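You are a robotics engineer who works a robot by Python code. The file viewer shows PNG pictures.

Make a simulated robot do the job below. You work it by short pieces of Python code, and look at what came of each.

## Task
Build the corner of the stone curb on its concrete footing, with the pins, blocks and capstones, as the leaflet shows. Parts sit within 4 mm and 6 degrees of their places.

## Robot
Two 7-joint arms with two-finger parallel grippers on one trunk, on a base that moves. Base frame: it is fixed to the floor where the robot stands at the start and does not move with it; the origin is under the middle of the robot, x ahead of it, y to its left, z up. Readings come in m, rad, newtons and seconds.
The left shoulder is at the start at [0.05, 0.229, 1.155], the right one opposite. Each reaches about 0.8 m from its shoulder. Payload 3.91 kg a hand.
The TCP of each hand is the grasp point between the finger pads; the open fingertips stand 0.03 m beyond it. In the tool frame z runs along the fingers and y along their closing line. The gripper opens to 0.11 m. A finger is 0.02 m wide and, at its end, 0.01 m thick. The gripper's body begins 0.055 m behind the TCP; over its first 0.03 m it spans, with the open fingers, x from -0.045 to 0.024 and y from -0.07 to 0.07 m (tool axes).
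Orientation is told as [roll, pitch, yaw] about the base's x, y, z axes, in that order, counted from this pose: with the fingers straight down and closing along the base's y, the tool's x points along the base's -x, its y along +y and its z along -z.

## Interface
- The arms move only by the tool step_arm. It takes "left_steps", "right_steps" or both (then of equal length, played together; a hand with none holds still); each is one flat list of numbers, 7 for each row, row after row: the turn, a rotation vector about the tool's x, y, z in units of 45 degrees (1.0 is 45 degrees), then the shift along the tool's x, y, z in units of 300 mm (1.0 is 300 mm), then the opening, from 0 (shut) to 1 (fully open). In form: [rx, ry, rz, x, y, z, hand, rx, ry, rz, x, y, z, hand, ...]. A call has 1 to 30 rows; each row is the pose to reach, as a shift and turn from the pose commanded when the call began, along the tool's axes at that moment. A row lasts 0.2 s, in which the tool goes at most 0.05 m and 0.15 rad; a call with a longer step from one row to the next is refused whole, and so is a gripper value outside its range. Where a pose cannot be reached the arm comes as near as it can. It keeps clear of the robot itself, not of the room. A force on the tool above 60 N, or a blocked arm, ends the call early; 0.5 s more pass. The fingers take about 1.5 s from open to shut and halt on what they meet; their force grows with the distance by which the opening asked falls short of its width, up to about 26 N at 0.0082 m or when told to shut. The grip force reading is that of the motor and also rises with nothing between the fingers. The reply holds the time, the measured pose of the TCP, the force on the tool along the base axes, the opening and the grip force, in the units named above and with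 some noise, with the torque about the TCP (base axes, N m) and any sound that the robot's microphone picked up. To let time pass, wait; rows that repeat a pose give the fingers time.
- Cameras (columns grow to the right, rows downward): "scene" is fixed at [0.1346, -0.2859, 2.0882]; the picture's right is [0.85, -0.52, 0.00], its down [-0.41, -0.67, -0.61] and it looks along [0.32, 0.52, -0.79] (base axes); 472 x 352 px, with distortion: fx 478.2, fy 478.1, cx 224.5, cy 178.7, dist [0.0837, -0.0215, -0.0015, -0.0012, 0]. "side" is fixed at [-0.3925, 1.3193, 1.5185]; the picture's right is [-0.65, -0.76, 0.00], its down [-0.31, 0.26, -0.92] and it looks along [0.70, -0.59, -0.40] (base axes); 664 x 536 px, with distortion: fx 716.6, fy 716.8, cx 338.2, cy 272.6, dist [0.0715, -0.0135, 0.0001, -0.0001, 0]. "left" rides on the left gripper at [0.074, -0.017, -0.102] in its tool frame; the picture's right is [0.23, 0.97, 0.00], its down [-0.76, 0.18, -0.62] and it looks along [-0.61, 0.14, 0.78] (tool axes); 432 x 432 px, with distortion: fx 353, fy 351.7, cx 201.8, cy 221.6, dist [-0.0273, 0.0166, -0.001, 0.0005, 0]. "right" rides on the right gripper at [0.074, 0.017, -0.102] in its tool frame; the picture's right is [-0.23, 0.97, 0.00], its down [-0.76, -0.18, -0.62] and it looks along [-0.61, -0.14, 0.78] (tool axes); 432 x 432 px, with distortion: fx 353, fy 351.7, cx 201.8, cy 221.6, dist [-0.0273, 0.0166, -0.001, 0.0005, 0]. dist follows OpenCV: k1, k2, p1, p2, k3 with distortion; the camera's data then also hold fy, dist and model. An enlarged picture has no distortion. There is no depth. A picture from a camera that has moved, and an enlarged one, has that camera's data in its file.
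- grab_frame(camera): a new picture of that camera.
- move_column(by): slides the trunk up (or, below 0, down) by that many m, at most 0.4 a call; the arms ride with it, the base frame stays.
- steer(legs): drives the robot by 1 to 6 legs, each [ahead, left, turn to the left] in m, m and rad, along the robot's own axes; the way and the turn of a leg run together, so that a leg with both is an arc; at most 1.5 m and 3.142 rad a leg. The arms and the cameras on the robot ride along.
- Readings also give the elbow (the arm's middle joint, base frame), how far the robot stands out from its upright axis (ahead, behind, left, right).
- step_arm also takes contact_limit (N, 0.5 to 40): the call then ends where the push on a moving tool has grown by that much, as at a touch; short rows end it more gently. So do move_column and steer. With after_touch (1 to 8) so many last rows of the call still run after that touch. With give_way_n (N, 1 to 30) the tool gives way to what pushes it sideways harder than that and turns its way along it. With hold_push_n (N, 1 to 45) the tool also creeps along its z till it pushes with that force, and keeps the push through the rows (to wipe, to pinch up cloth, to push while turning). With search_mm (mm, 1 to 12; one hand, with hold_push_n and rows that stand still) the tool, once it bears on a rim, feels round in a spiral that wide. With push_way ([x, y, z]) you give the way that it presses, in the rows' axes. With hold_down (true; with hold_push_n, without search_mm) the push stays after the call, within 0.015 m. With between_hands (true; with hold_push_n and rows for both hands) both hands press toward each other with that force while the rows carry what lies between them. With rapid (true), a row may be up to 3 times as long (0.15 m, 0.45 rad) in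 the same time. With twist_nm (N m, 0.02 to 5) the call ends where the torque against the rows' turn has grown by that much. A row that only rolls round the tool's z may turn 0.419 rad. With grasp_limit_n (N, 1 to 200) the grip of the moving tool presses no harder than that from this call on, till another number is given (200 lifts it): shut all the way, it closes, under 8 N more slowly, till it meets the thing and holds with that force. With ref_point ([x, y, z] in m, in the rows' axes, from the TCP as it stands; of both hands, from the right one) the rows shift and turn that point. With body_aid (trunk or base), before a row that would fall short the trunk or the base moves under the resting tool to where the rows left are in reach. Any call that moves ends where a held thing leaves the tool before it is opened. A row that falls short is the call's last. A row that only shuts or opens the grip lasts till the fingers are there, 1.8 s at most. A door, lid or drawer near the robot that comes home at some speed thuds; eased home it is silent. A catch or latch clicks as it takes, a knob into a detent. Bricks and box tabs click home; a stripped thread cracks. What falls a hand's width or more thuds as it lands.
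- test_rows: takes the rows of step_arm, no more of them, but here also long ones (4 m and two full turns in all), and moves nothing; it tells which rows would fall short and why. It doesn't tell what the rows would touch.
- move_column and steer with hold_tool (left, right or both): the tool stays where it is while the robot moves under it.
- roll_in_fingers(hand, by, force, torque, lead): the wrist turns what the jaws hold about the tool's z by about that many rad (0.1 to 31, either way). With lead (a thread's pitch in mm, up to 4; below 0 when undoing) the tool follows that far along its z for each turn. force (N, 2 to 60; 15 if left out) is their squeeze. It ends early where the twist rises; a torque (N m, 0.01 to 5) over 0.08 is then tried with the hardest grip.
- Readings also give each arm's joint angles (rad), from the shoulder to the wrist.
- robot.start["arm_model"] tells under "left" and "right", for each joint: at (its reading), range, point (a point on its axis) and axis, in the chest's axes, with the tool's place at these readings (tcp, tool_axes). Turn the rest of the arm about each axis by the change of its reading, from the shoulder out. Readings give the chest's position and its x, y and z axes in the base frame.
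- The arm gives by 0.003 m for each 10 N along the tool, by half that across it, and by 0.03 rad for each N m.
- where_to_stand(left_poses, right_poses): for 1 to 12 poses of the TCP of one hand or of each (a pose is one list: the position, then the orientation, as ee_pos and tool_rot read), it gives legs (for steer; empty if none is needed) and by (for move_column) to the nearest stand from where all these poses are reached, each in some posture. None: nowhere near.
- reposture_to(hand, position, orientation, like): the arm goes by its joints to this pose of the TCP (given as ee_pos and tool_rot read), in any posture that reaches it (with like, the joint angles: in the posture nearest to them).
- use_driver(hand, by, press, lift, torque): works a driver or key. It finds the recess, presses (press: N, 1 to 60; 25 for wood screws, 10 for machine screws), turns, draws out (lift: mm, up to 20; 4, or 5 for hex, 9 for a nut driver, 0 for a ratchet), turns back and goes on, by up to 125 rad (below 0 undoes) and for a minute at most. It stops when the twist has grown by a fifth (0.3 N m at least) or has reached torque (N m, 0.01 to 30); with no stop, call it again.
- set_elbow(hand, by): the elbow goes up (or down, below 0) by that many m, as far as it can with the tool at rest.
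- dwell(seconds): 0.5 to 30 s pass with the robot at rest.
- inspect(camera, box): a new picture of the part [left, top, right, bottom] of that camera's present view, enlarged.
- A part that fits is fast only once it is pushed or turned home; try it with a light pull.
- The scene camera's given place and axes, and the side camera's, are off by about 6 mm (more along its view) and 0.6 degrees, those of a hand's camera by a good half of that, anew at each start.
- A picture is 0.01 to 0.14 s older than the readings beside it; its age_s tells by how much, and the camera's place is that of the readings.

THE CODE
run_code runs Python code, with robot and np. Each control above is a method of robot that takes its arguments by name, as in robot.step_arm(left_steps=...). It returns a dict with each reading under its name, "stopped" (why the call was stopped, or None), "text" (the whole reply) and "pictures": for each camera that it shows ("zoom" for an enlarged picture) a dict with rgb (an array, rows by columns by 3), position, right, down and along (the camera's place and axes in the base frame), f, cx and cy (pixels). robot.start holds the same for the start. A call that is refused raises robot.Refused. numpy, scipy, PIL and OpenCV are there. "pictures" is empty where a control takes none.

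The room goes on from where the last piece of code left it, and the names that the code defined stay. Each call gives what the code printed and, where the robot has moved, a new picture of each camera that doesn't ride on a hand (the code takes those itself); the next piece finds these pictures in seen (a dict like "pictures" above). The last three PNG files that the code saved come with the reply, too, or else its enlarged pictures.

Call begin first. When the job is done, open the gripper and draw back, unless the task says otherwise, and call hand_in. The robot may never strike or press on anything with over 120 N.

Request:
begin()

```text
The code runs in /workdir/runs/start0.
t: 0.0
left_ee_pos: [0.3546, 0.4574, 1.2021]
left_tool_rot: [0.002, -0.001, 0.001]
left_ft_force: [-0.3, 0.3, -0.1]
left_ft_torque: [0.03, 0.0, -0.02]
left_finger_gap: 0.1101
left_finger_force: 0.1
left_joint angles: [0.028, 2.115, 0.244, 1.625, 2.142, -1.777, 0.176]
left_elbow: [0.0637, 0.4933, 1.3189]
right_ee_pos: [0.347, 0.0567, 1.1798]
right_tool_rot: [0.0, 0.0, 0.0]
right_ft_force: [0.3, -0.3, -0.8]
right_ft_torque: [0.0, 0.0, 0.0]
right_finger_gap: 0.11
right_finger_force: 0.1
right_joint angles: [1.901, 0.045, -1.234, 1.546, -1.23, 1.913, -1.525]
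right_elbow: [0.3383, -0.2244, 1.2623]
trunk travel left (down, up): [-0.375, 0.128]
robot x, y, heading: [-0.0028, -0.0014, 0.0]
stands out: [0.408, 0.295, 0.557, 0.295]
chest position: [0.0008, 0.0003, 1.154]
chest axes: [[1.0, 0.0, 0.0], [0.0, 1.0, 0.0], [0.0, 0.0, 1.0]]
at 0 s; pictures: scene, side
```

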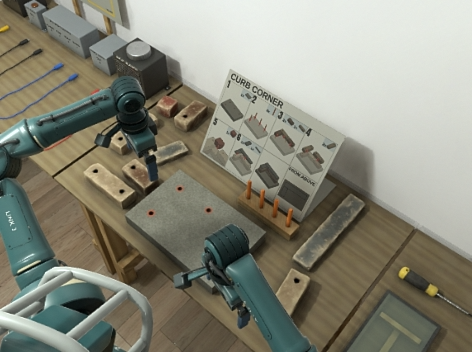

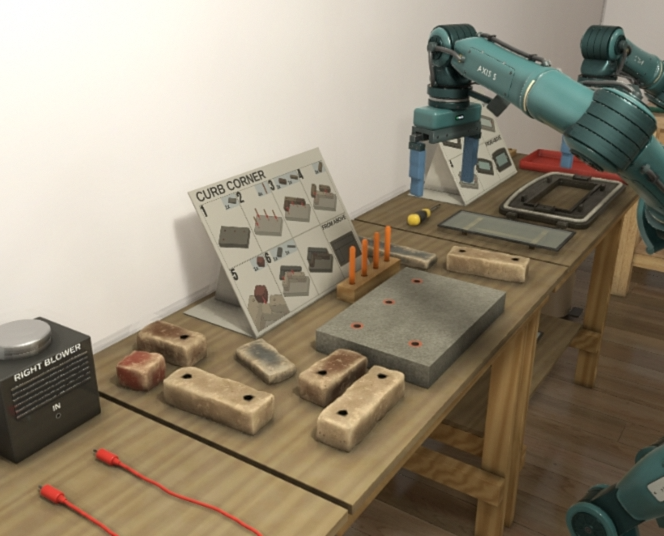

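```python
import json
print(robot.start.keys())
print(robot.start['text'])
print(json.dumps(robot.start['arm_model'],default=str))
for k,v in robot.start['pictures'].items():
    print(k,{a:b for a,b in v.items() if a!='rgb'})
r=robot.inspect(camera='scene',box=[195,60,355,220])
print(r['text'])
r=robot.inspect(camera='side',box=[180,140,380,340])
print(r['pictures']['zoom']['rgb'].shape)
```

```text
dict_keys(['stopped', 'text', 't', 'left_ee_pos', 'left_tool_rot', 'left_ft_force', 'left_ft_torque', 'left_finger_gap', 'left_finger_force', 'left_joint angles', 'left_elbow', 'right_ee_pos', 'right_tool_rot', 'right_ft_force', 'right_ft_torque', 'right_finger_gap', 'right_finger_force', 'right_joint angles', 'right_elbow', 'trunk travel left (down, up)', 'robot x, y, heading', 'stands out', 'chest position', 'chest axes', 'pictures', 'arm_model'])
t: 0.0
left_ee_pos: [0.3546, 0.4574, 1.2021]
left_tool_rot: [0.002, -0.001, 0.001]
left_ft_force: [-0.3, 0.3, -0.1]
left_ft_torque: [0.03, 0.0, -0.02]
left_finger_gap: 0.1101
left_finger_force: 0.1
left_joint angles: [0.028, 2.115, 0.244, 1.625, 2.142, -1.777, 0.176]
left_elbow: [0.0637, 0.4933, 1.3189]
right_ee_pos: [0.347, 0.0567, 1.1798]
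right_tool_rot: [0.0, 0.0, 0.0]
right_ft_force: [0.3, -0.3, -0.8]
right_ft_torque: [0.0, 0.0, 0.0]
right_finger_gap: 0.11
right_finger_force: 0.1
right_joint angles: [1.901, 0.045, -1.234, 1.546, -1.23, 1.913, -1.525]
right_elbow: [0.3383, -0.2244, 1.2623]
trunk travel left (down, up): [-0.375, 0.128]
robot x, y, heading: [-0.0028, -0.0014, 0.0]
stands out: [0.408, 0.295, 0.557, 0.295]
chest position: [0.0008, 0.0003, 1.154]
chest axes: [[1.0, 0.0, 0.0], [0.0, 1.0, 0.0], [0.0, 0.0, 1.0]]
{"left": {"at": [0.0274, 2.11499, 0.24487, 1.62473, 2.14222, -1.77727, 0.17698], "range": [[-1.15192, 2.96706], [-0.40143, 2.56563], [-2.56563, 2.56563], [0.03491, 2.51327], [-2.86234, 2.86234], [-2.00713, 2.00713], [-3.00197, 3.00197]], "point": [[0.05, 0.1646, 0.0], [0.05, 0.229, 0.0], [0.0487, 0.3086, 0.0481], [0.0649, 0.4917, 0.1651], [0.1581, 0.4922, 0.1955], [0.3547, 0.4572, 0.2374], [0.3547, 0.4572, 0.1824]], "axis": [[0.0, -1.0, 0.0], [0.9996, 0.0, 0.0274], [0.0142, -0.8555, -0.5176], [0.265, 0.5023, -0.8231], [-0.9635, 0.1714, -0.2056], [-0.1751, -0.9845, -0.0002], [-0.0006, -0.0001, 1.0]], "slides": [false, false, false, false, false, false, false], "tcp": [0.3548, 0.4572, 0.0474], "tool_axes": [[-1.0, -0.001, -0.0006], [-0.001, 1.0, 0.0001], [0.0006, 0.0001, -1.0]]}, "right": {"at": [1.89979, 0.04538, -1.23342, 1.54601, -1.23081, 1.91218, -1.52507], "range": [[-1.15192, 2.96706], [-0.40143, 2.56563], [-2.56563, 2.56563], [0.03491, 2.51327], [-2.86234, 2.86234], [-2.00713, 2.00713], [-3.00197, 3.00197]], "point": [[0.05, -0.1646, 0.0], [0.05, -0.229, 0.0], [0.1379, -0.2332, 0.03], [0.3417, -0.2242, 0.1066], [0.3565, -0.1352, 0.1451], [0.3477, 0.0568, 0.2134], [0.3477, 0.0568, 0.1584]], "axis": [[0.0, -1.0, 0.0], [0.3231, 0.0, -0.9464], [0.9454, -0.0453, 0.3228], [-0.3191, -0.3307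, 0.8881], [-0.0431, 0.9412, 0.335], [-0.999, -0.0457, -0.0003], [0.0003, 0.0002, -1.0]], "slides": [false, false, false, false, false, false, false], "tcp": [0.3478, 0.0569, 0.0234], "tool_axes": [[-1.0, 0.0, -0.0003], [0.0, 1.0, 0.0002], [0.0003, 0.0002, -1.0]]}}
scene {'position': array([ 0.1346, -0.2859,  2.0882]), 'right': array([ 0.8542, -0.5199,  0.    ]), 'down': array([-0.4104, -0.6743, -0.614 ]), 'along': array([ 0.3192,  0.5245, -0.7893]), 'f': 478.2, 'cx': 224.5, 'cy': 178.7, 'fy': 478.1, 'dist': array([ 0.0837, -0.0215, -0.0015, -0.0012,  0.    ]), 'model': 'radial', 'age_s': 0.12}
right {'position': array([0.274, 0.074, 1.281]), 'right': array([2.266e-01, 9.739e-01, 4.000e-04]), 'down': array([ 0.7611, -0.1773,  0.6238]), 'along': array([ 0.6077, -0.141 , -0.7815]), 'f': 353.0, 'cx': 201.8, 'cy': 221.6, 'fy': 351.7, 'dist': array([-0.0273,  0.0166, -0.001 ,  0.0005,  0.    ]), 'model': 'radial', 'age_s': 0.112}
left {'position': array([0.281 , 0.4392, 1.3044]), 'right': array([-2.270e-01,  9.738e-01, -3.000e-04]), 'down': array([0.7611, 0.1777, 0.6238]), 'along': array([ 0.6075,  0.1414, -0.7816]), 'f': 353.0, 'cx': 201.8, 'cy': 221.6, 'fy': 351.7, 'dist': array([-0.0273,  0.0166, -0.001 ,  0.0005,  0.    ]), 'model': 'radial', 'age_s': 0.142}
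side {'position': array([-0.3925,  1.3193,  1.5185]), 'right': array([-0.6497, -0.7602,  0.    ]), 'down': array([-0.3067,  0.2621, -0.915 ]), 'along': array([ 0.6956, -0.5945, -0.4034]), 'f': 716.6, 'cx': 338.2, 'cy': 272.6, 'fy': 716.8, 'dist': array([ 0.0715, -0.0135,  0.0001, -0.0001,  0.    ]), 'model': 'radial', 'age_s': 0.115}
2.20 times; it has an f, cx and cy of its own
(536, 664, 3)
at 0 s; pictures: 002_zoom.png, 003_zoom.png
```

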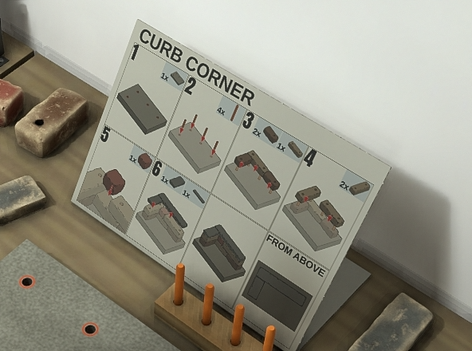

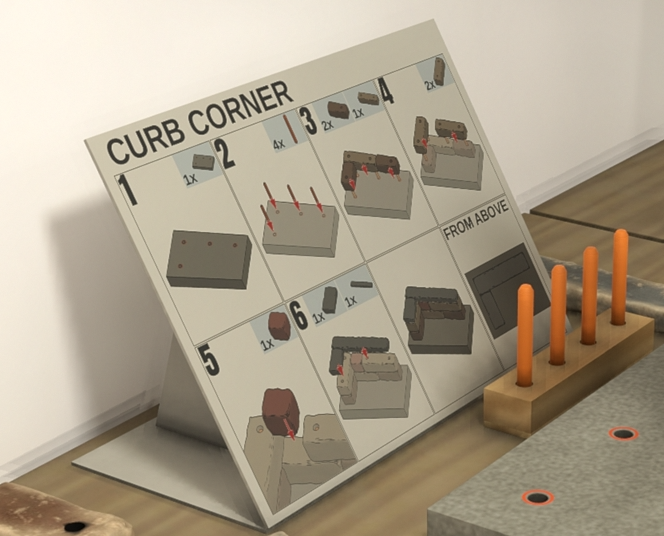

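```python
from PIL import Image
import cv2
def save(p,name,scale=1):
    im=Image.fromarray(p['rgb'] if isinstance(p,dict) else p)
    if scale!=1: im=im.resize((int(im.width*scale),int(im.height*scale)),Image.LANCZOS)
    im.save(name)
l=robot.grab_frame(camera='left'); r=robot.grab_frame(camera='right')
print(l['text'])
save(l['pictures']['left'],'l.png',2); save(r['pictures']['right'],'r.png',2)
```

```text
taken
at 0 s; pictures: l.png, r.png
```

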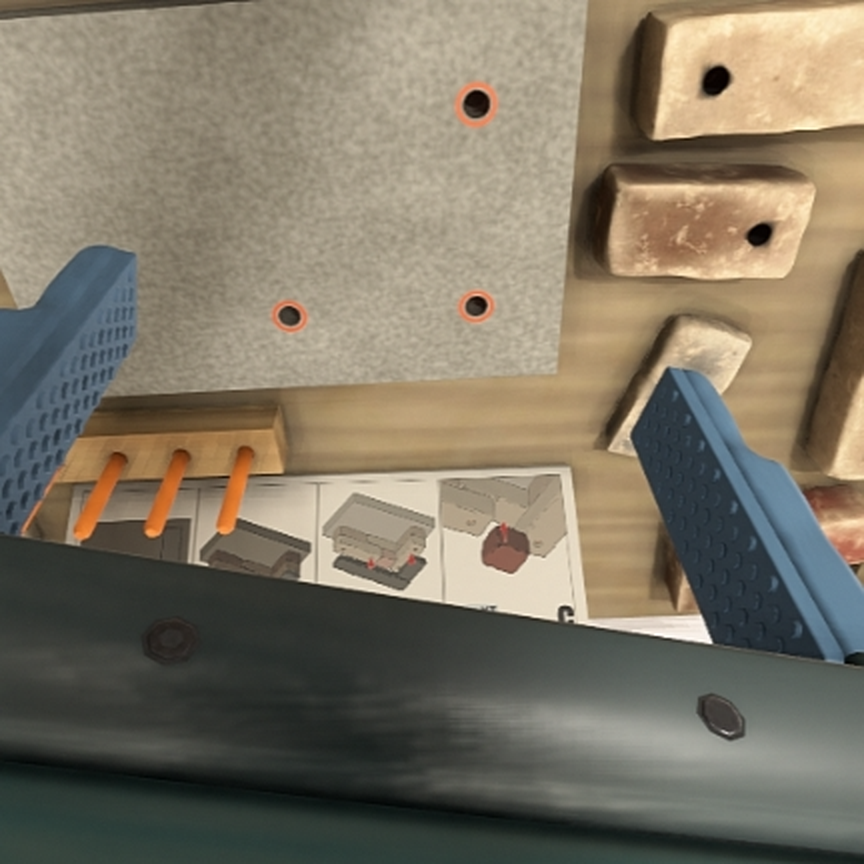

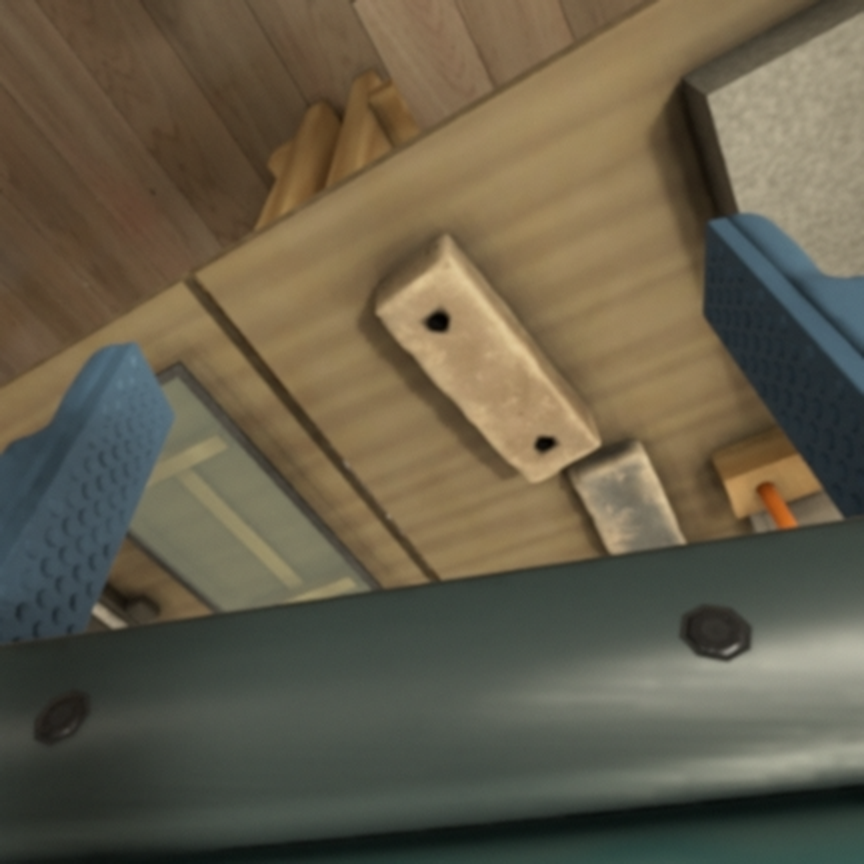

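```python
for i,b in enumerate([[255,150,345,225],[215,235,315,315],[285,215,375,290]]):
    r=robot.inspect(camera='side',box=b); save(r['pictures']['zoom'],f'z{i}.png',1.4)
```

```text
at 0 s; pictures: z0.png, z1.png, z2.png
```

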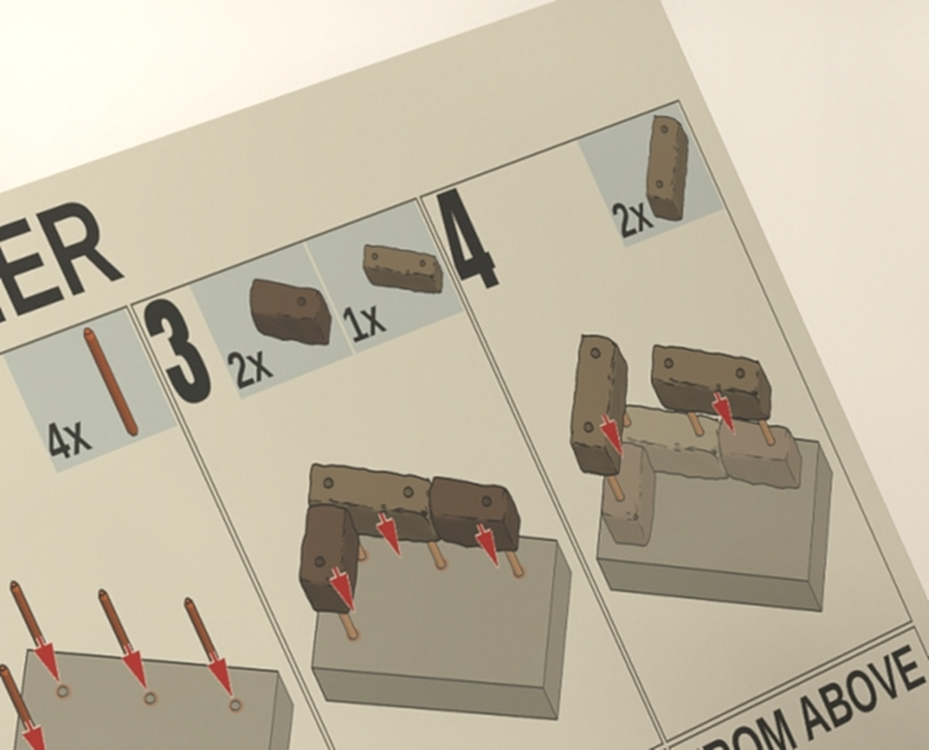

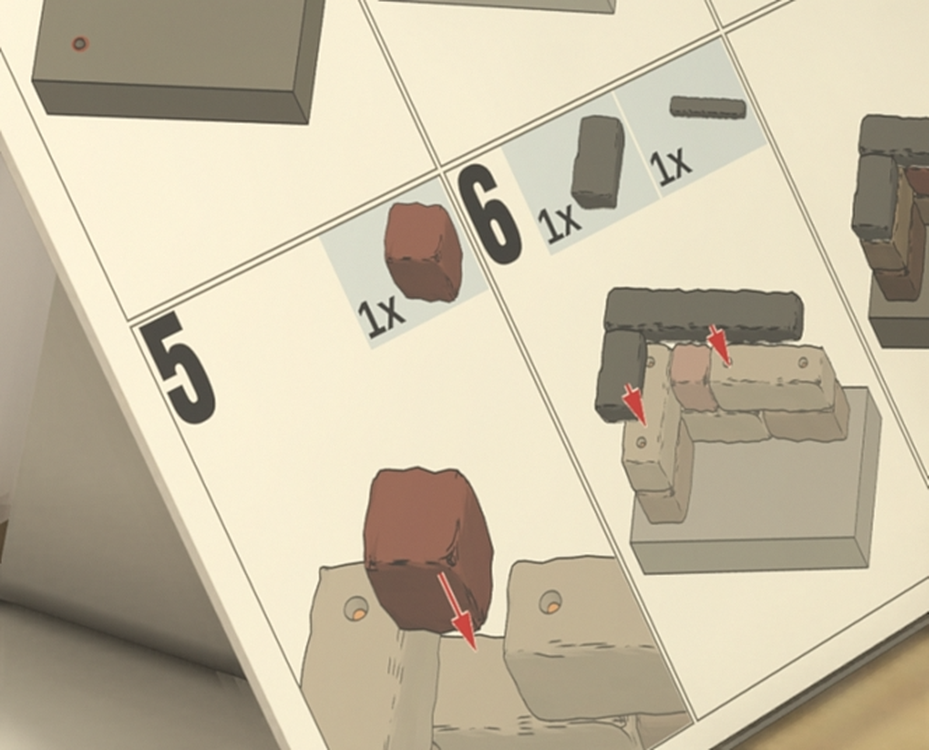

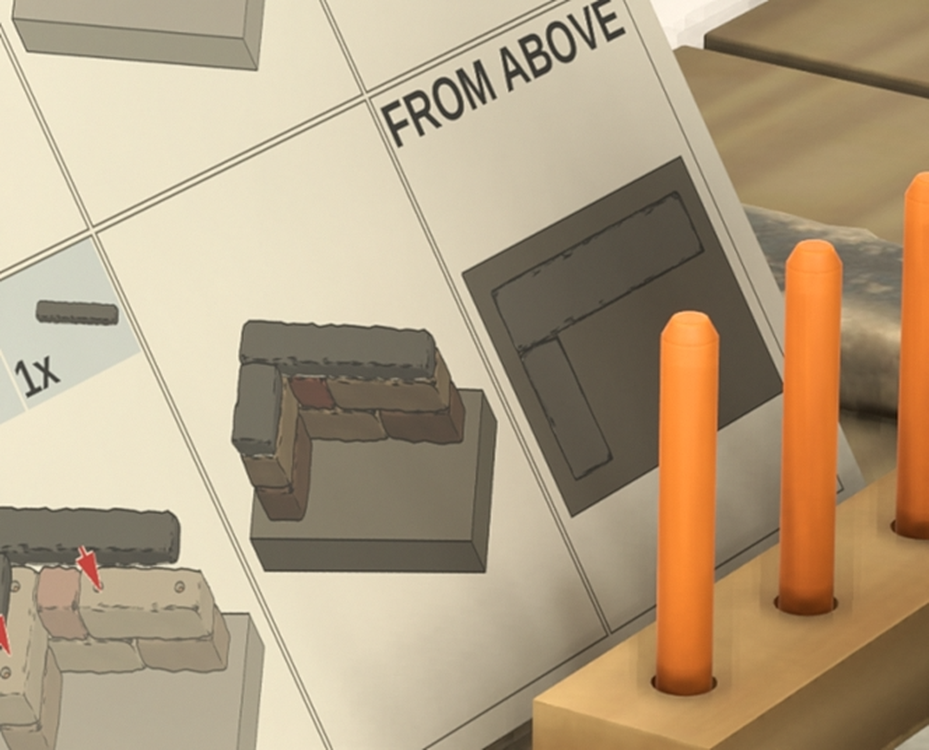

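```python
for i,b in enumerate([[255,95,335,155],[200,120,280,180],[250,150,330,210]]):
    r=robot.inspect(camera='scene',box=b); save(r['pictures']['zoom'],f'z{i}.png',2)
```

```text
at 0 s; pictures: z0.png, z1.png, z2.png
```

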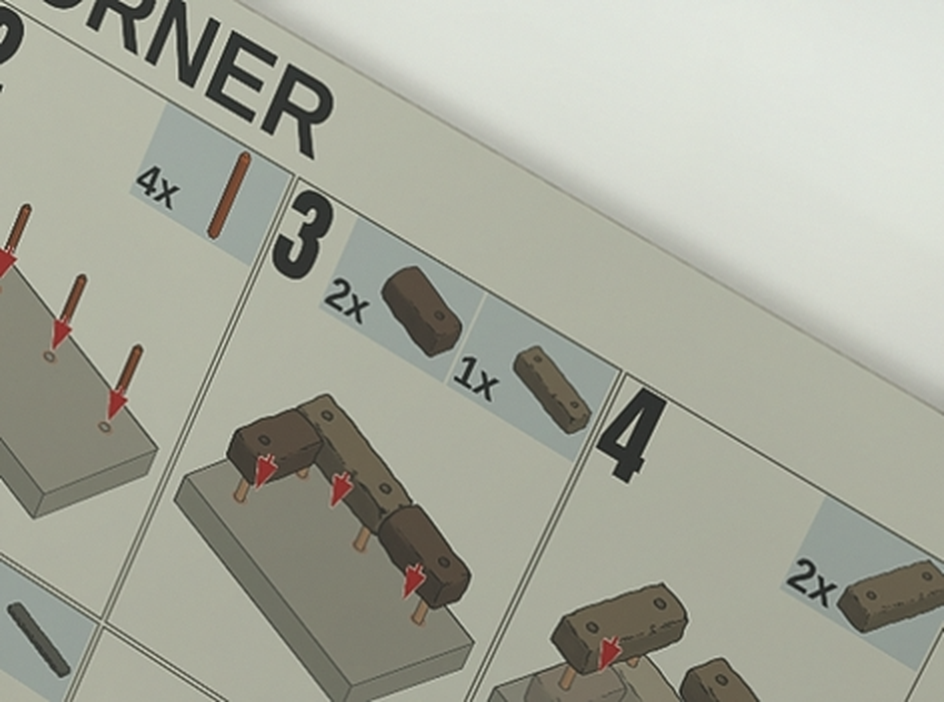

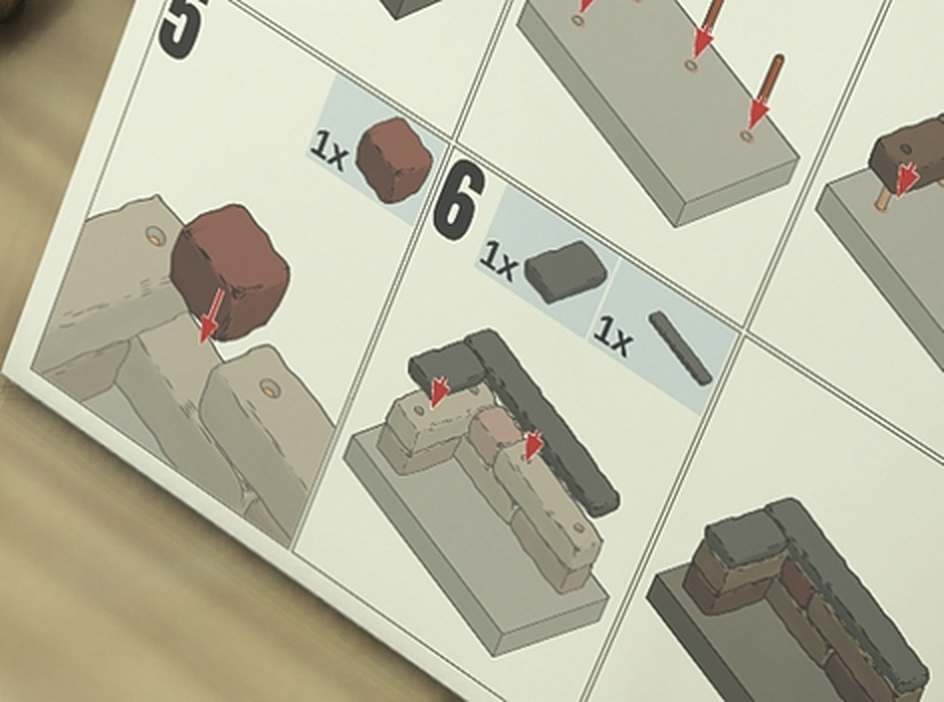

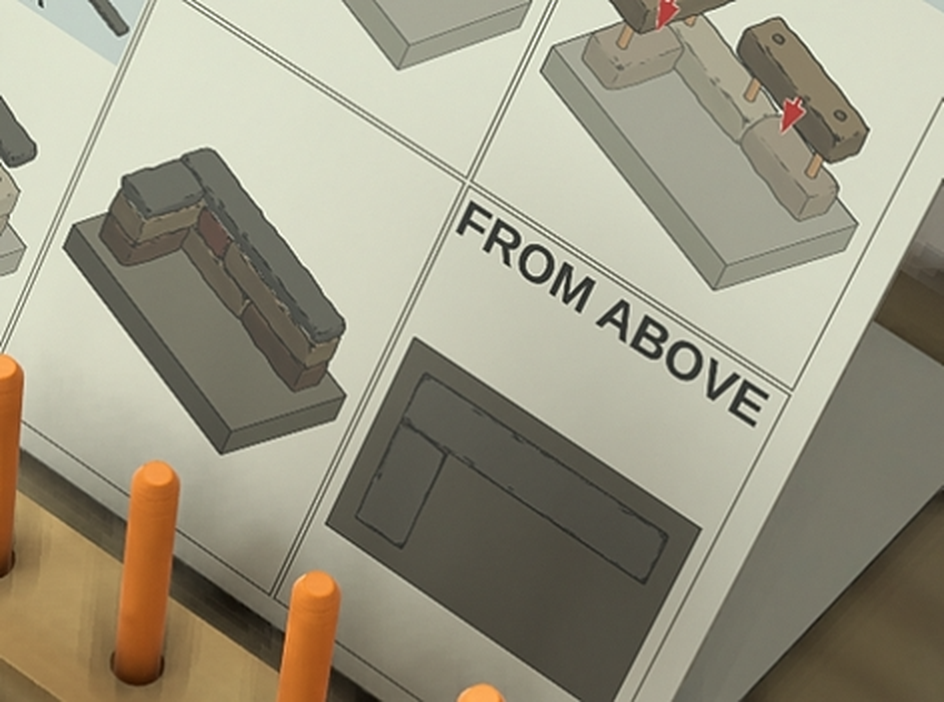

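```python
from scipy.spatial.transform import Rotation as Rot
np.set_printoptions(precision=4,suppress=True,linewidth=150)
R0=np.diag([-1.,1,-1])
def rpy2R(a): return Rot.from_euler('xyz',a).as_matrix()@R0
def R2rpy(R): return Rot.from_matrix(R@R0).as_euler('xyz')
def camK(p):
    K=np.array([[p['f'],0,p['cx']],[0,p.get('fy',p['f']),p['cy']],[0,0,1.]])
    d=np.array(p['dist'],float) if p.get('dist') is not None else np.zeros(5)
    return K,d
def camR(p): 
    M=np.array([p['right'],p['down'],p['along']],float).T
    u,s,vt=np.linalg.svd(M); return u@vt
def ray(p,uv):
    K,d=camK(p)
    n=cv2.undistortPoints(np.array(uv,float).reshape(-1,1,2),K,d).reshape(-1,2)
    v=np.c_[n,np.ones(len(n))]@camR(p).T
    v/=np.linalg.norm(v,axis=1,keepdims=True)
    return v[0] if np.ndim(uv)==1 else v
def onz(p,uv,z):
    v=ray(p,uv); o=np.array(p['position'])
    if v.ndim==1: return o+v*(z-o[2])/v[2]
    return o+v*((z-o[2])/v[:,2])[:,None]
def proj(p,X):
    K,d=camK(p); X=np.array(X,float)
    Xc=(X.reshape(-1,3)-p['position'])@camR(p)
    uv=cv2.projectPoints(Xc,np.zeros(3),np.zeros(3),K,d)[0].reshape(-1,2)
    return uv[0] if X.ndim==1 else uv
def tri(obs):
    A=np.zeros((3,3));b=np.zeros(3)
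    for p,uv in obs:
        v=ray(p,uv);M=np.eye(3)-np.outer(v,v);A+=M;b+=M@p['position']
    X=np.linalg.solve(A,b)
    return X,[np.round(proj(p,X)-uv,1) for p,uv in obs]
S0=robot.start['pictures']
L0=l['pictures']['left']; Rr0=robot.grab_frame(camera='right')['pictures']['right']
sc=S0['scene']; sd=S0['side']
print('A',tri([(sc,(180,188)),(sd,(357,326)),(L0,(238,153))]))
print('B',tri([(sc,(208,210)),(sd,(388,301)),(L0,(144.5,158))]))
print('D',tri([(sc,(151,213)),(sd,(415,343)),(L0,(238,52))]))
r=robot.inspect(camera='side',box=[100,290,300,450]); Z1=r['pictures']['zoom']; save(Z1,'z0.png',1.4)
r=robot.inspect(camera='side',box=[270,300,450,460]); Z2=r['pictures']['zoom']; save(Z2,'z1.png',1.4)
r=robot.inspect(camera='side',box=[320,200,540,380]); Z3=r['pictures']['zoom']; save(Z3,'z2.png',1.4)
print({a:b for a,b in Z3.items() if a!='rgb'})
```

```text
A (array([0.4749, 0.5359, 0.9006]), [array([0.2, 2.2]), array([-1.4, -2.2]), array([3.5, 0.1])])
B (array([0.5084, 0.4214, 0.902 ]), [array([0.3, 1.6]), array([-0.3, -1.7]), array([3.4, 0.3])])
D (array([0.36  , 0.501 , 0.9002]), [array([0.5, 1.5]), array([-0.9, -1.7]), array([ 3.8, -0.6])])
{'position': array([-0.3925,  1.3193,  1.5185]), 'right': array([-0.6497, -0.7602,  0.    ]), 'down': array([-0.3067,  0.2621, -0.915 ]), 'along': array([ 0.6956, -0.5945, -0.4034]), 'f': 2138.6, 'cx': 59.5, 'cy': 216.3, 'age_s': 0.115}
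at 0 s; pictures: z0.png, z1.png, z2.png
```

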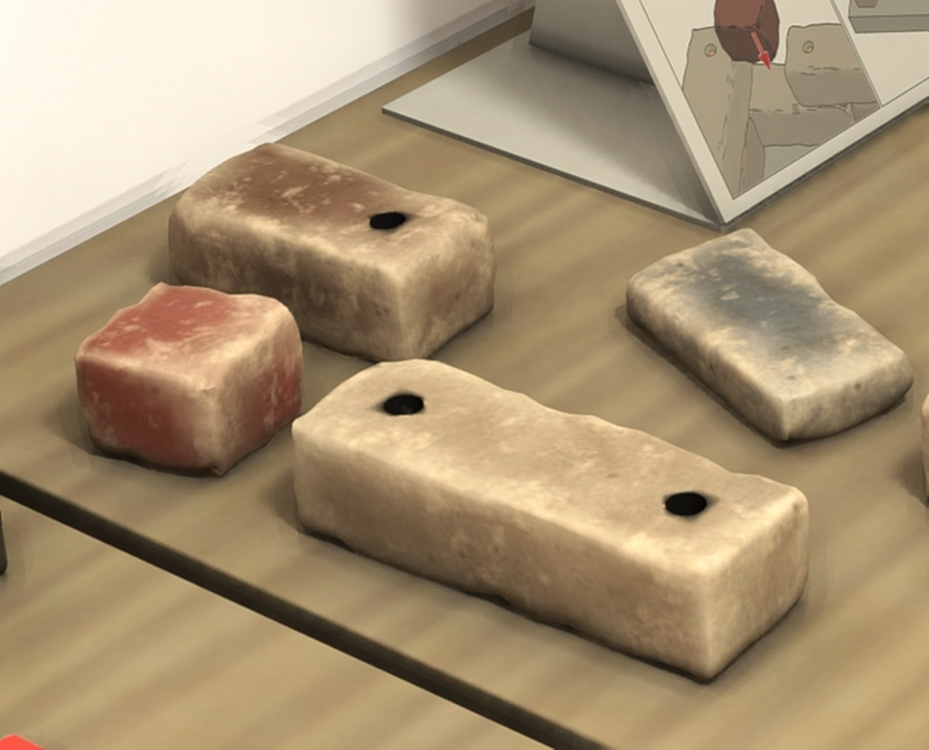

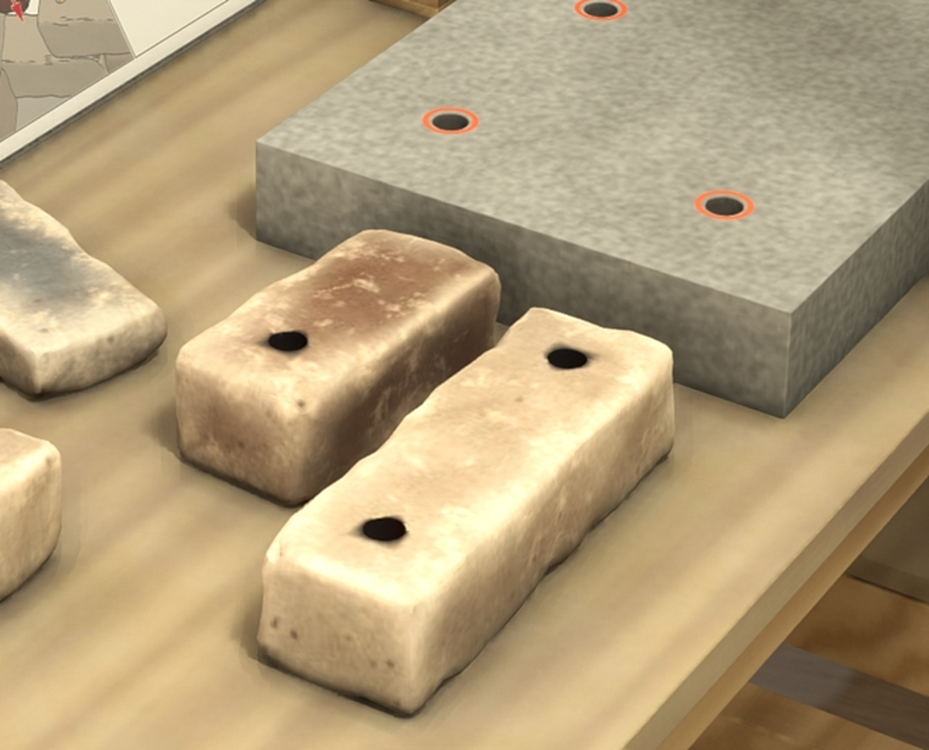

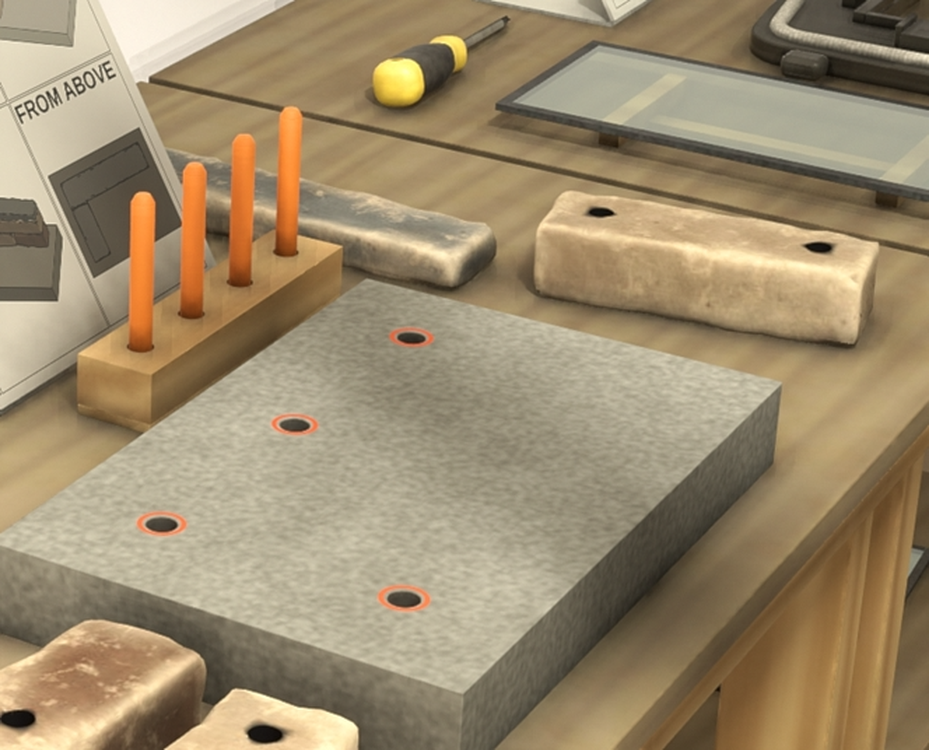

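```python
def ortho(p,z,x0,x1,y0,y1,res=0.001,grid=0.1):
    xs=np.arange(x1,x0,-res); ys=np.arange(y1,y0,-res)
    X,Y=np.meshgrid(xs,ys,indexing='ij')
    P=np.c_[X.ravel(),Y.ravel(),np.full(X.size,z)]
    K,d=camK(p); Xc=(P-p['position'])@camR(p)
    x=Xc[:,0]/Xc[:,2]; y=Xc[:,1]/Xc[:,2]; r2=x*x+y*y
    k=1+d[0]*r2+d[1]*r2**2
    xd=x*k+2*d[2]*x*y+d[3]*(r2+2*x*x); yd=y*k+d[2]*(r2+2*y*y)+2*d[3]*x*y
    u=K[0,0]*xd+K[0,2]; v=K[1,1]*yd+K[1,2]
    u[(Xc[:,2]<0.01)|(r2>1.5)]=-10
    im=cv2.remap(np.ascontiguousarray(p['rgb']),u.reshape(X.shape).astype(np.float32),v.reshape(X.shape).astype(np.float32),cv2.INTER_CUBIC)
    if grid:
        for gx in np.arange(np.ceil(x0/grid)*grid,x1,grid):
            i=int(round((x1-gx)/res)); cv2.line(im,(0,i),(im.shape[1],i),(0,255,255),1); cv2.putText(im,f'{gx:.2f}',(2,i-2),0,0.4,(255,255,0),1)
        for gy in np.arange(np.ceil(y0/grid)*grid,y1,grid):
            j=int(round((y1-gy)/res)); cv2.line(im,(j,0),(j,im.shape[0]),(0,255,255),1); cv2.putText(im,f'{gy:.2f}',(j+2,12),0,0.4,(255,255,0),1)
    return im
save(ortho(sc,0.90,0.0,1.0,-0.2,1.1,0.00125),'o1.png')
save(ortho(sd,0.90,0.0,1.0,-0.2,1.1,0.00125),'o2.png')
print(onz(Z2,np.array([[790,312],[257,141]])/1.4,0.90))
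for z in (0.85,0.855,0.86,0.865): print(z,onz(Z2,np.array([[785,415],[257,240]])/1.4,z))
```

```text
[[0.2859 0.5427 0.9   ]
 [0.5047 0.6055 0.9   ]]
0.85 [[0.2934 0.5334 0.85  ]
 [0.5137 0.5991 0.85  ]]
0.855 [[0.2883 0.5393 0.855 ]
 [0.5069 0.6045 0.855 ]]
0.86 [[0.2832 0.5452 0.86  ]
 [0.5001 0.6098 0.86  ]]
0.865 [[0.2781 0.551  0.865 ]
 [0.4934 0.6152 0.865 ]]
at 0 s; pictures: o1.png, o2.png
```

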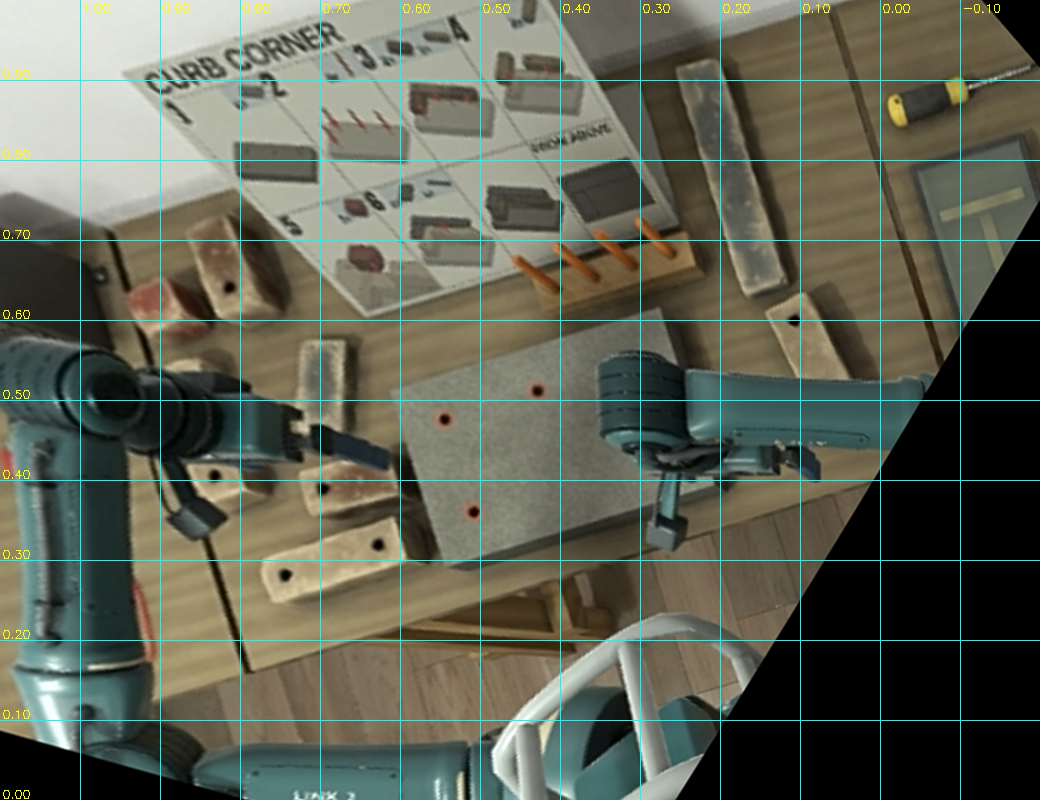

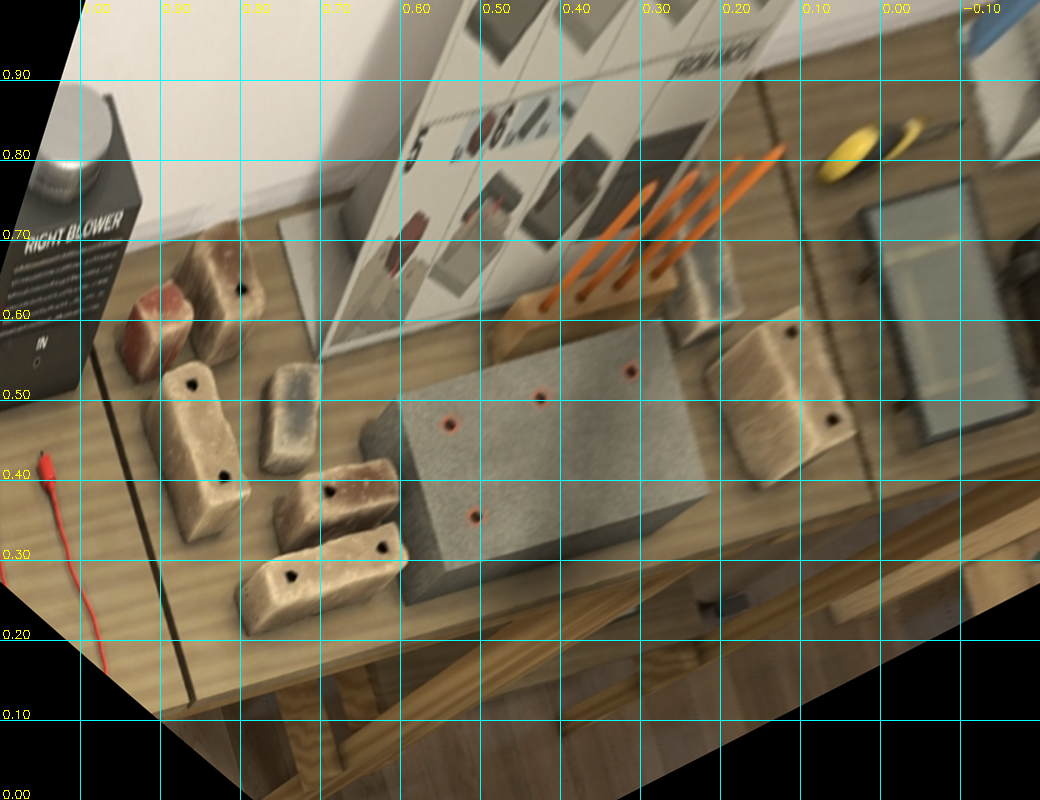

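```python
print(l.keys())
AM=robot.start['arm_model']
def fk(hand,q):
    m=AM[hand]; T=np.eye(4); pts=[]
    for a,p,ax,qq in zip(m['at'],m['point'],m['axis'],q):
        p=np.array(p);ax=np.array(ax);ax=ax/np.linalg.norm(ax)
        R=Rot.from_rotvec(ax*(qq-a)).as_matrix(); M=np.eye(4);M[:3,:3]=R;M[:3,3]=p-R@p
        pts.append(T[:3,:3]@p+T[:3,3]); T=T@M
    return T[:3,:3]@m['tcp']+T[:3,3],T[:3,:3]@np.array(m['tool_axes']).T,np.array(pts)
TH=0.283
nv=np.array([np.cos(TH),np.sin(TH),0]); tv=np.array([-np.sin(TH),np.cos(TH),0])
def NT(n,t,z): return n*nv+t*tv+np.array([0,0,z])
def toNT(p): return np.array([p@nv,p@tv,p[2]])
print(robot.where_to_stand(left_poses=[[0.66,0.81,0.89,0,0,0.3],[0.36,0.50,0.95,0,0,0.28]])['text'])
print(robot.where_to_stand(left_poses=[[0.63,0.41,0.97,0,0,0.28],[0.68,0.28,0.97,0,0,0.28],[0.36,0.50,0.97,0,0,0.28],[0.542,0.306,0.97,0,0,0.28]])['text'])
print(robot.where_to_stand(right_poses=[[0.63,0.41,0.97,0,0,0.28],[0.68,0.28,0.97,0,0,0.28],[0.36,0.50,0.97,0,0,0.28],[0.542,0.306,0.97,0,0,0.28]])['text'])
# pins
r=robot.inspect(camera='side',box=[330,215,410,310]); Z4=r['pictures']['zoom']; save(Z4,'z0.png',1.5)
r=robot.inspect(camera='scene',box=[230,170,310,245]); Z5=r['pictures']['zoom']; save(Z5,'z1.png',2)
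print(toNT(onz(sc,(57,178),0.857)),toNT(onz(sc,(170,283),0.857)),toNT(onz(sd,(400,450),0.857)))
```

```text
dict_keys(['stopped', 'text', 'taken', 'pictures'])
legs: [[0.075, 0.375, 0.0], [0.0, 0.0, -0.524]]
by: -0.2
legs: [[0.15, 0.0, 0.0]]
by: 0.0
legs: [[0.15, 0.3, 0.0], [0.0, 0.0, 0.262]]
by: 0.0
[0.3926 0.7352 0.857 ] [0.3829 0.1981 0.857 ] [0.3867 0.6094 0.857 ]
at 0 s; pictures: scene, side, z0.png, z1.png
```

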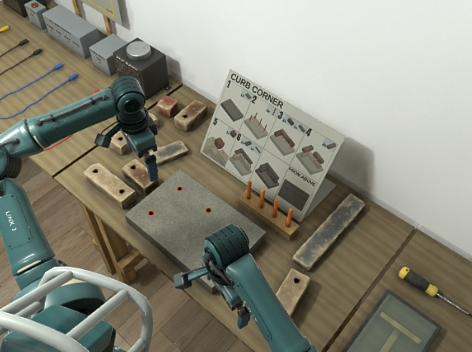

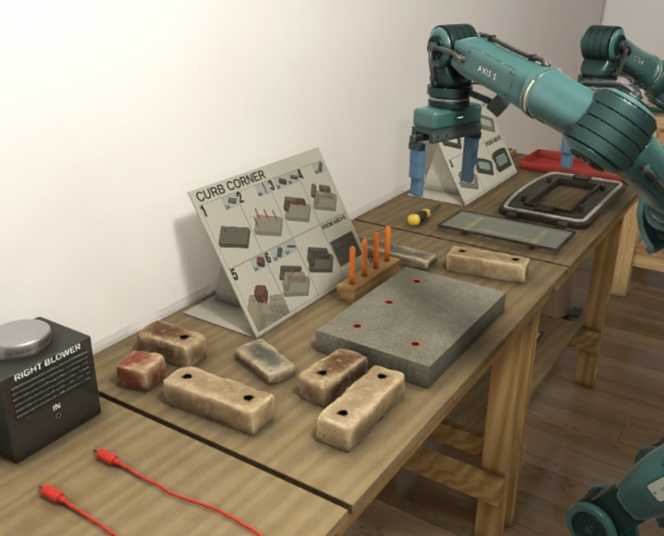

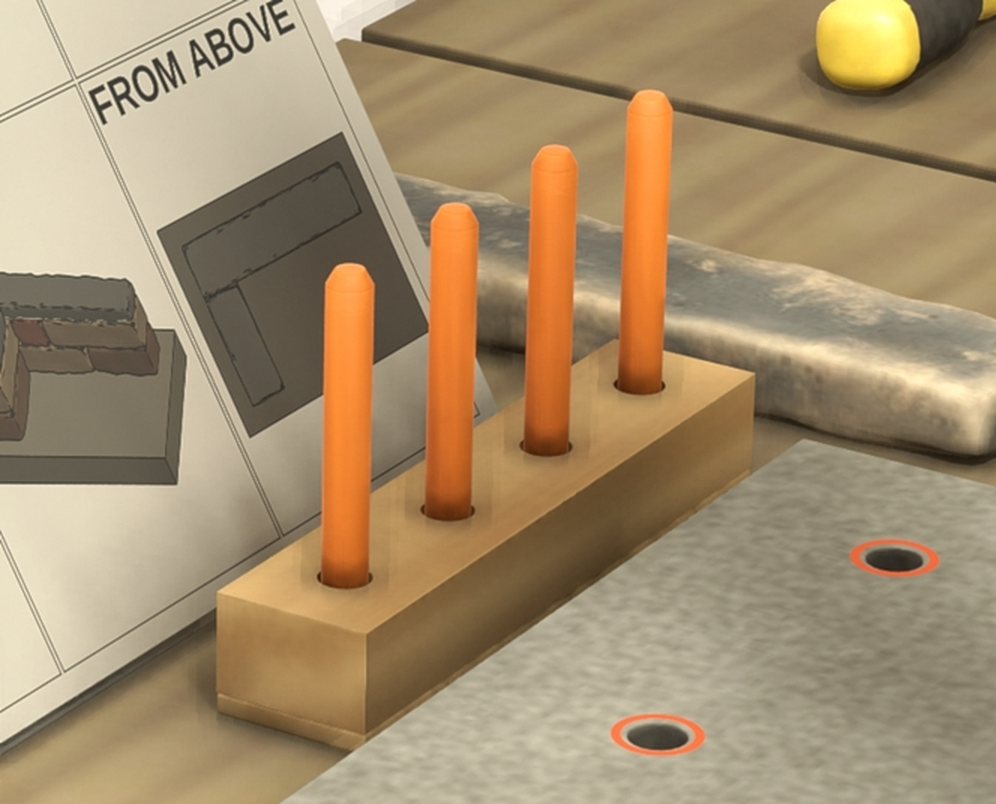

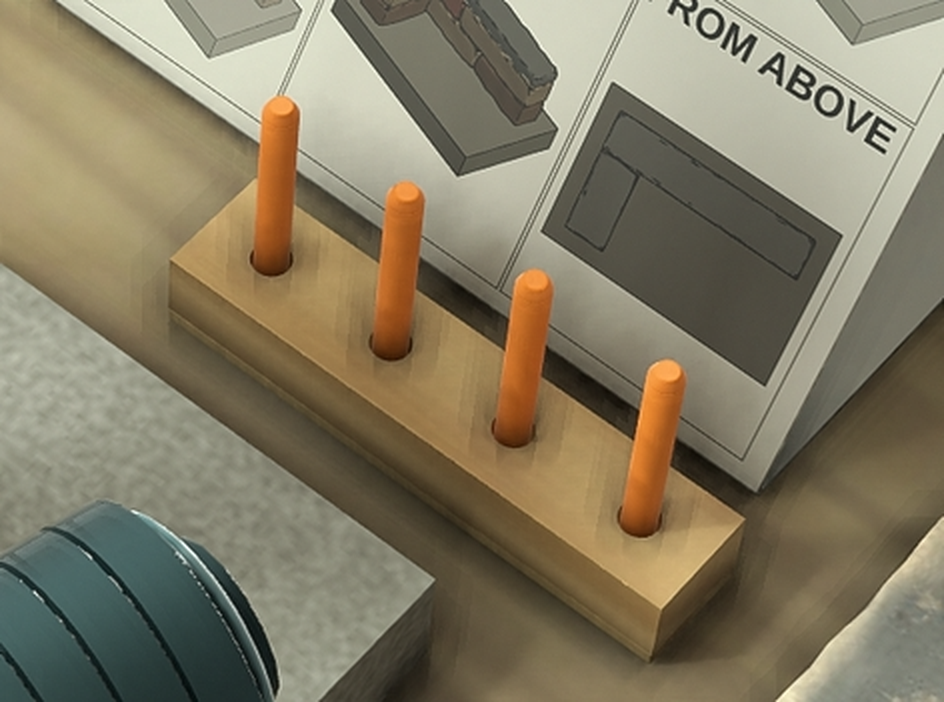

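```python
tops_sd=np.array([[348,268],[454,208],[553,150],[650,95]])/1.5
tops_sc=np.array([[281,105],[406,190],[535,278],[667,369]])/2
bot_sd=np.array([[345,578],[447,510],[546,446],[640,385]])/1.5
bot_sc=np.array([[272,260],[391,345],[514,431],[640,521]])/2
for i in range(4):
    X,e=tri([(Z4,tops_sd[i]),(Z5,tops_sc[i])]); Y,e2=tri([(Z4,bot_sd[i]),(Z5,bot_sc[i])])
    print(i,X,toNT(X),toNT(Y),e)
for nm,a,b in [('lf TL',(231,69),(188,191)),('lf TR',(347,137),(318,148)),('lf BL',(200,151),(256,337))]:
    X,e=tri([(sc,a),(sd,b)]); print(nm,toNT(X),e)
print('C',toNT(onz(Z4,np.array([894,559])/1.5,0.9)),'B',toNT(onz(Z4,np.array([658,736])/1.5,0.9)))
print('pin dia',49/1.5/Z4['f']*((X-Z4['position'])@Z4['along']))
X=NT(0.606,0.262,0.9); print('hole dia',62/1.5/Z4['f']*((X-Z4['position'])@Z4['along']))
```

```text
0 [0.6388 0.4048 0.9729] [0.7264 0.2103 0.9729] [0.7267 0.2101 0.8895] [array([-10.8,  -8.8]), array([-3. ,  7.6])]
1 [0.6534 0.3569 0.9725] [0.7271 0.1602 0.9725] [0.7275 0.1599 0.8891] [array([-11.5,  -9.3]), array([-3.4,  8.3])]
2 [0.6683 0.309  0.9721] [0.728  0.1101 0.9721] [0.7281 0.1096 0.8888] [array([-11.5,  -9.2]), array([-3.5,  8.6])]
3 [0.6825 0.2609 0.9719] [0.7282 0.0599 0.9719] [0.7286 0.0592 0.8883] [array([-12. ,  -9.4]), array([-3.9,  9.3])]
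lf TL [0.9256 0.4638 1.1249] [array([-0.3,  1.7]), array([-2. , -2.2])]
lf TR [0.9283 0.0428 1.1195] [array([-0.9,  2.7]), array([-2.3, -2.4])]
lf BL [0.7772 0.4686 0.865 ] [array([-0.5,  1.5]), array([-2.1, -1.8])]
C [0.6003 0.1501 0.9   ] B [0.6   0.268 0.9  ]
pin dia 0.01091425259894106
hole dia 0.014402616239222349
at 0 s; pictures: none, as the robot has not moved
```

```python
class G: pass
g=G(); g.st=robot.start; g.open={'left':1.0,'right':1.0}
def upd(r):
    g.st=r; return r
def pose(h='left'): return np.array(g.st[h+'_ee_pos']),rpy2R(g.st[h+'_tool_rot'])
def show(h='left'):
    s=g.st; p=np.array(s[h+'_ee_pos'])
    print(f"t={s['t']} {h} NT",toNT(p),'rpy',s[h+'_tool_rot'],'F',toNT(np.array(s[h+'_ft_force'])).round(1),'T',toNT(np.array(s[h+'_ft_torque'])).round(2),'gap',s[h+'_finger_gap'],s[h+'_finger_force'],'stop',s['stopped'], s.get('sound',''))
def rows_to(h,pos,R,op,v=0.035,w=0.1,hold=1):
    p0,Rc=pose(h)
    d=Rc.T@(np.array(pos)-p0); rv=Rot.from_matrix(Rc.T@R).as_rotvec()
    n=int(np.ceil(max(np.linalg.norm(d)/v,np.linalg.norm(rv)/w,1)))
    if n>=4:
        wts=np.r_[0.33,0.67,np.ones(n-2),0.67,0.33]; ss=np.cumsum(wts)/wts.sum()
    else: ss=np.arange(1,n+1)/n
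    ss=np.r_[ss,np.ones(hold)]
    return [list(rv*s/(np.pi/4))+list(d*s/0.3)+[op] for s in ss]
def flat(rows): return [float(x) for r in rows for x in r]
def go(pos=None,R=None,op=None,h='left',v=0.035,w=0.1,hold=1,quiet=False,**kw):
    p0,Rc=pose(h)
    if pos is None: pos=p0
    if R is None: R=Rc
    if op is None: op=g.open[h]
    g.open[h]=op
    for it in range(6):
        rows=rows_to(h,pos,R,op,v,w,hold)
        r=upd(robot.step_arm(**{h+'_steps':flat(rows[:30])},**kw))
        if r['stopped'] or len(rows)<=30: break
    if not quiet or r['stopped']: show(h)
    return r
def test(pos,R,h='left'):
    rows=rows_to(h,pos,R,g.open[h],0.05,0.15,0)
    return robot.test_rows(**{h+'_steps':flat(rows[:30])})['text']
def Rt(yaw=0,pitch=0,roll=0):
    # yaw relative to the table normal; pitch about tool closing line (+ = fingers point away from camera side)
    return Rot.from_euler('z',TH+yaw).as_matrix()@Rot.from_euler('y',-pitch).as_matrix()@Rot.from_euler('x',roll).as_matrix()@R0
print(Rt(0,0.3)[:,2])
print(test([0.25,-0.40,1.15],rpy2R([0,0,-0.5]),'right'))
print(test([0.20,-0.40,1.05],rpy2R([0,0,0]),'right'))
```

```text
[ 0.2838  0.0825 -0.9553]
right hand would fall short: row 10, 11, 12 (row 10: joint 1, 6 at its end (1 is at the shoulder); short by 0.007 m and 0.0 rad; another posture of the arm reaches the last pose; with body_aid the robot looks for a place from which the rows are in reach)
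right hand would fall short: row 9 (row 9: joint 4 at its end (1 is at the shoulder); short by 0.013 m and 0.0 rad; another posture of the arm reaches the last pose; with body_aid the robot looks for a place from which the rows are in reach)
at 0 s; pictures: scene, side
```

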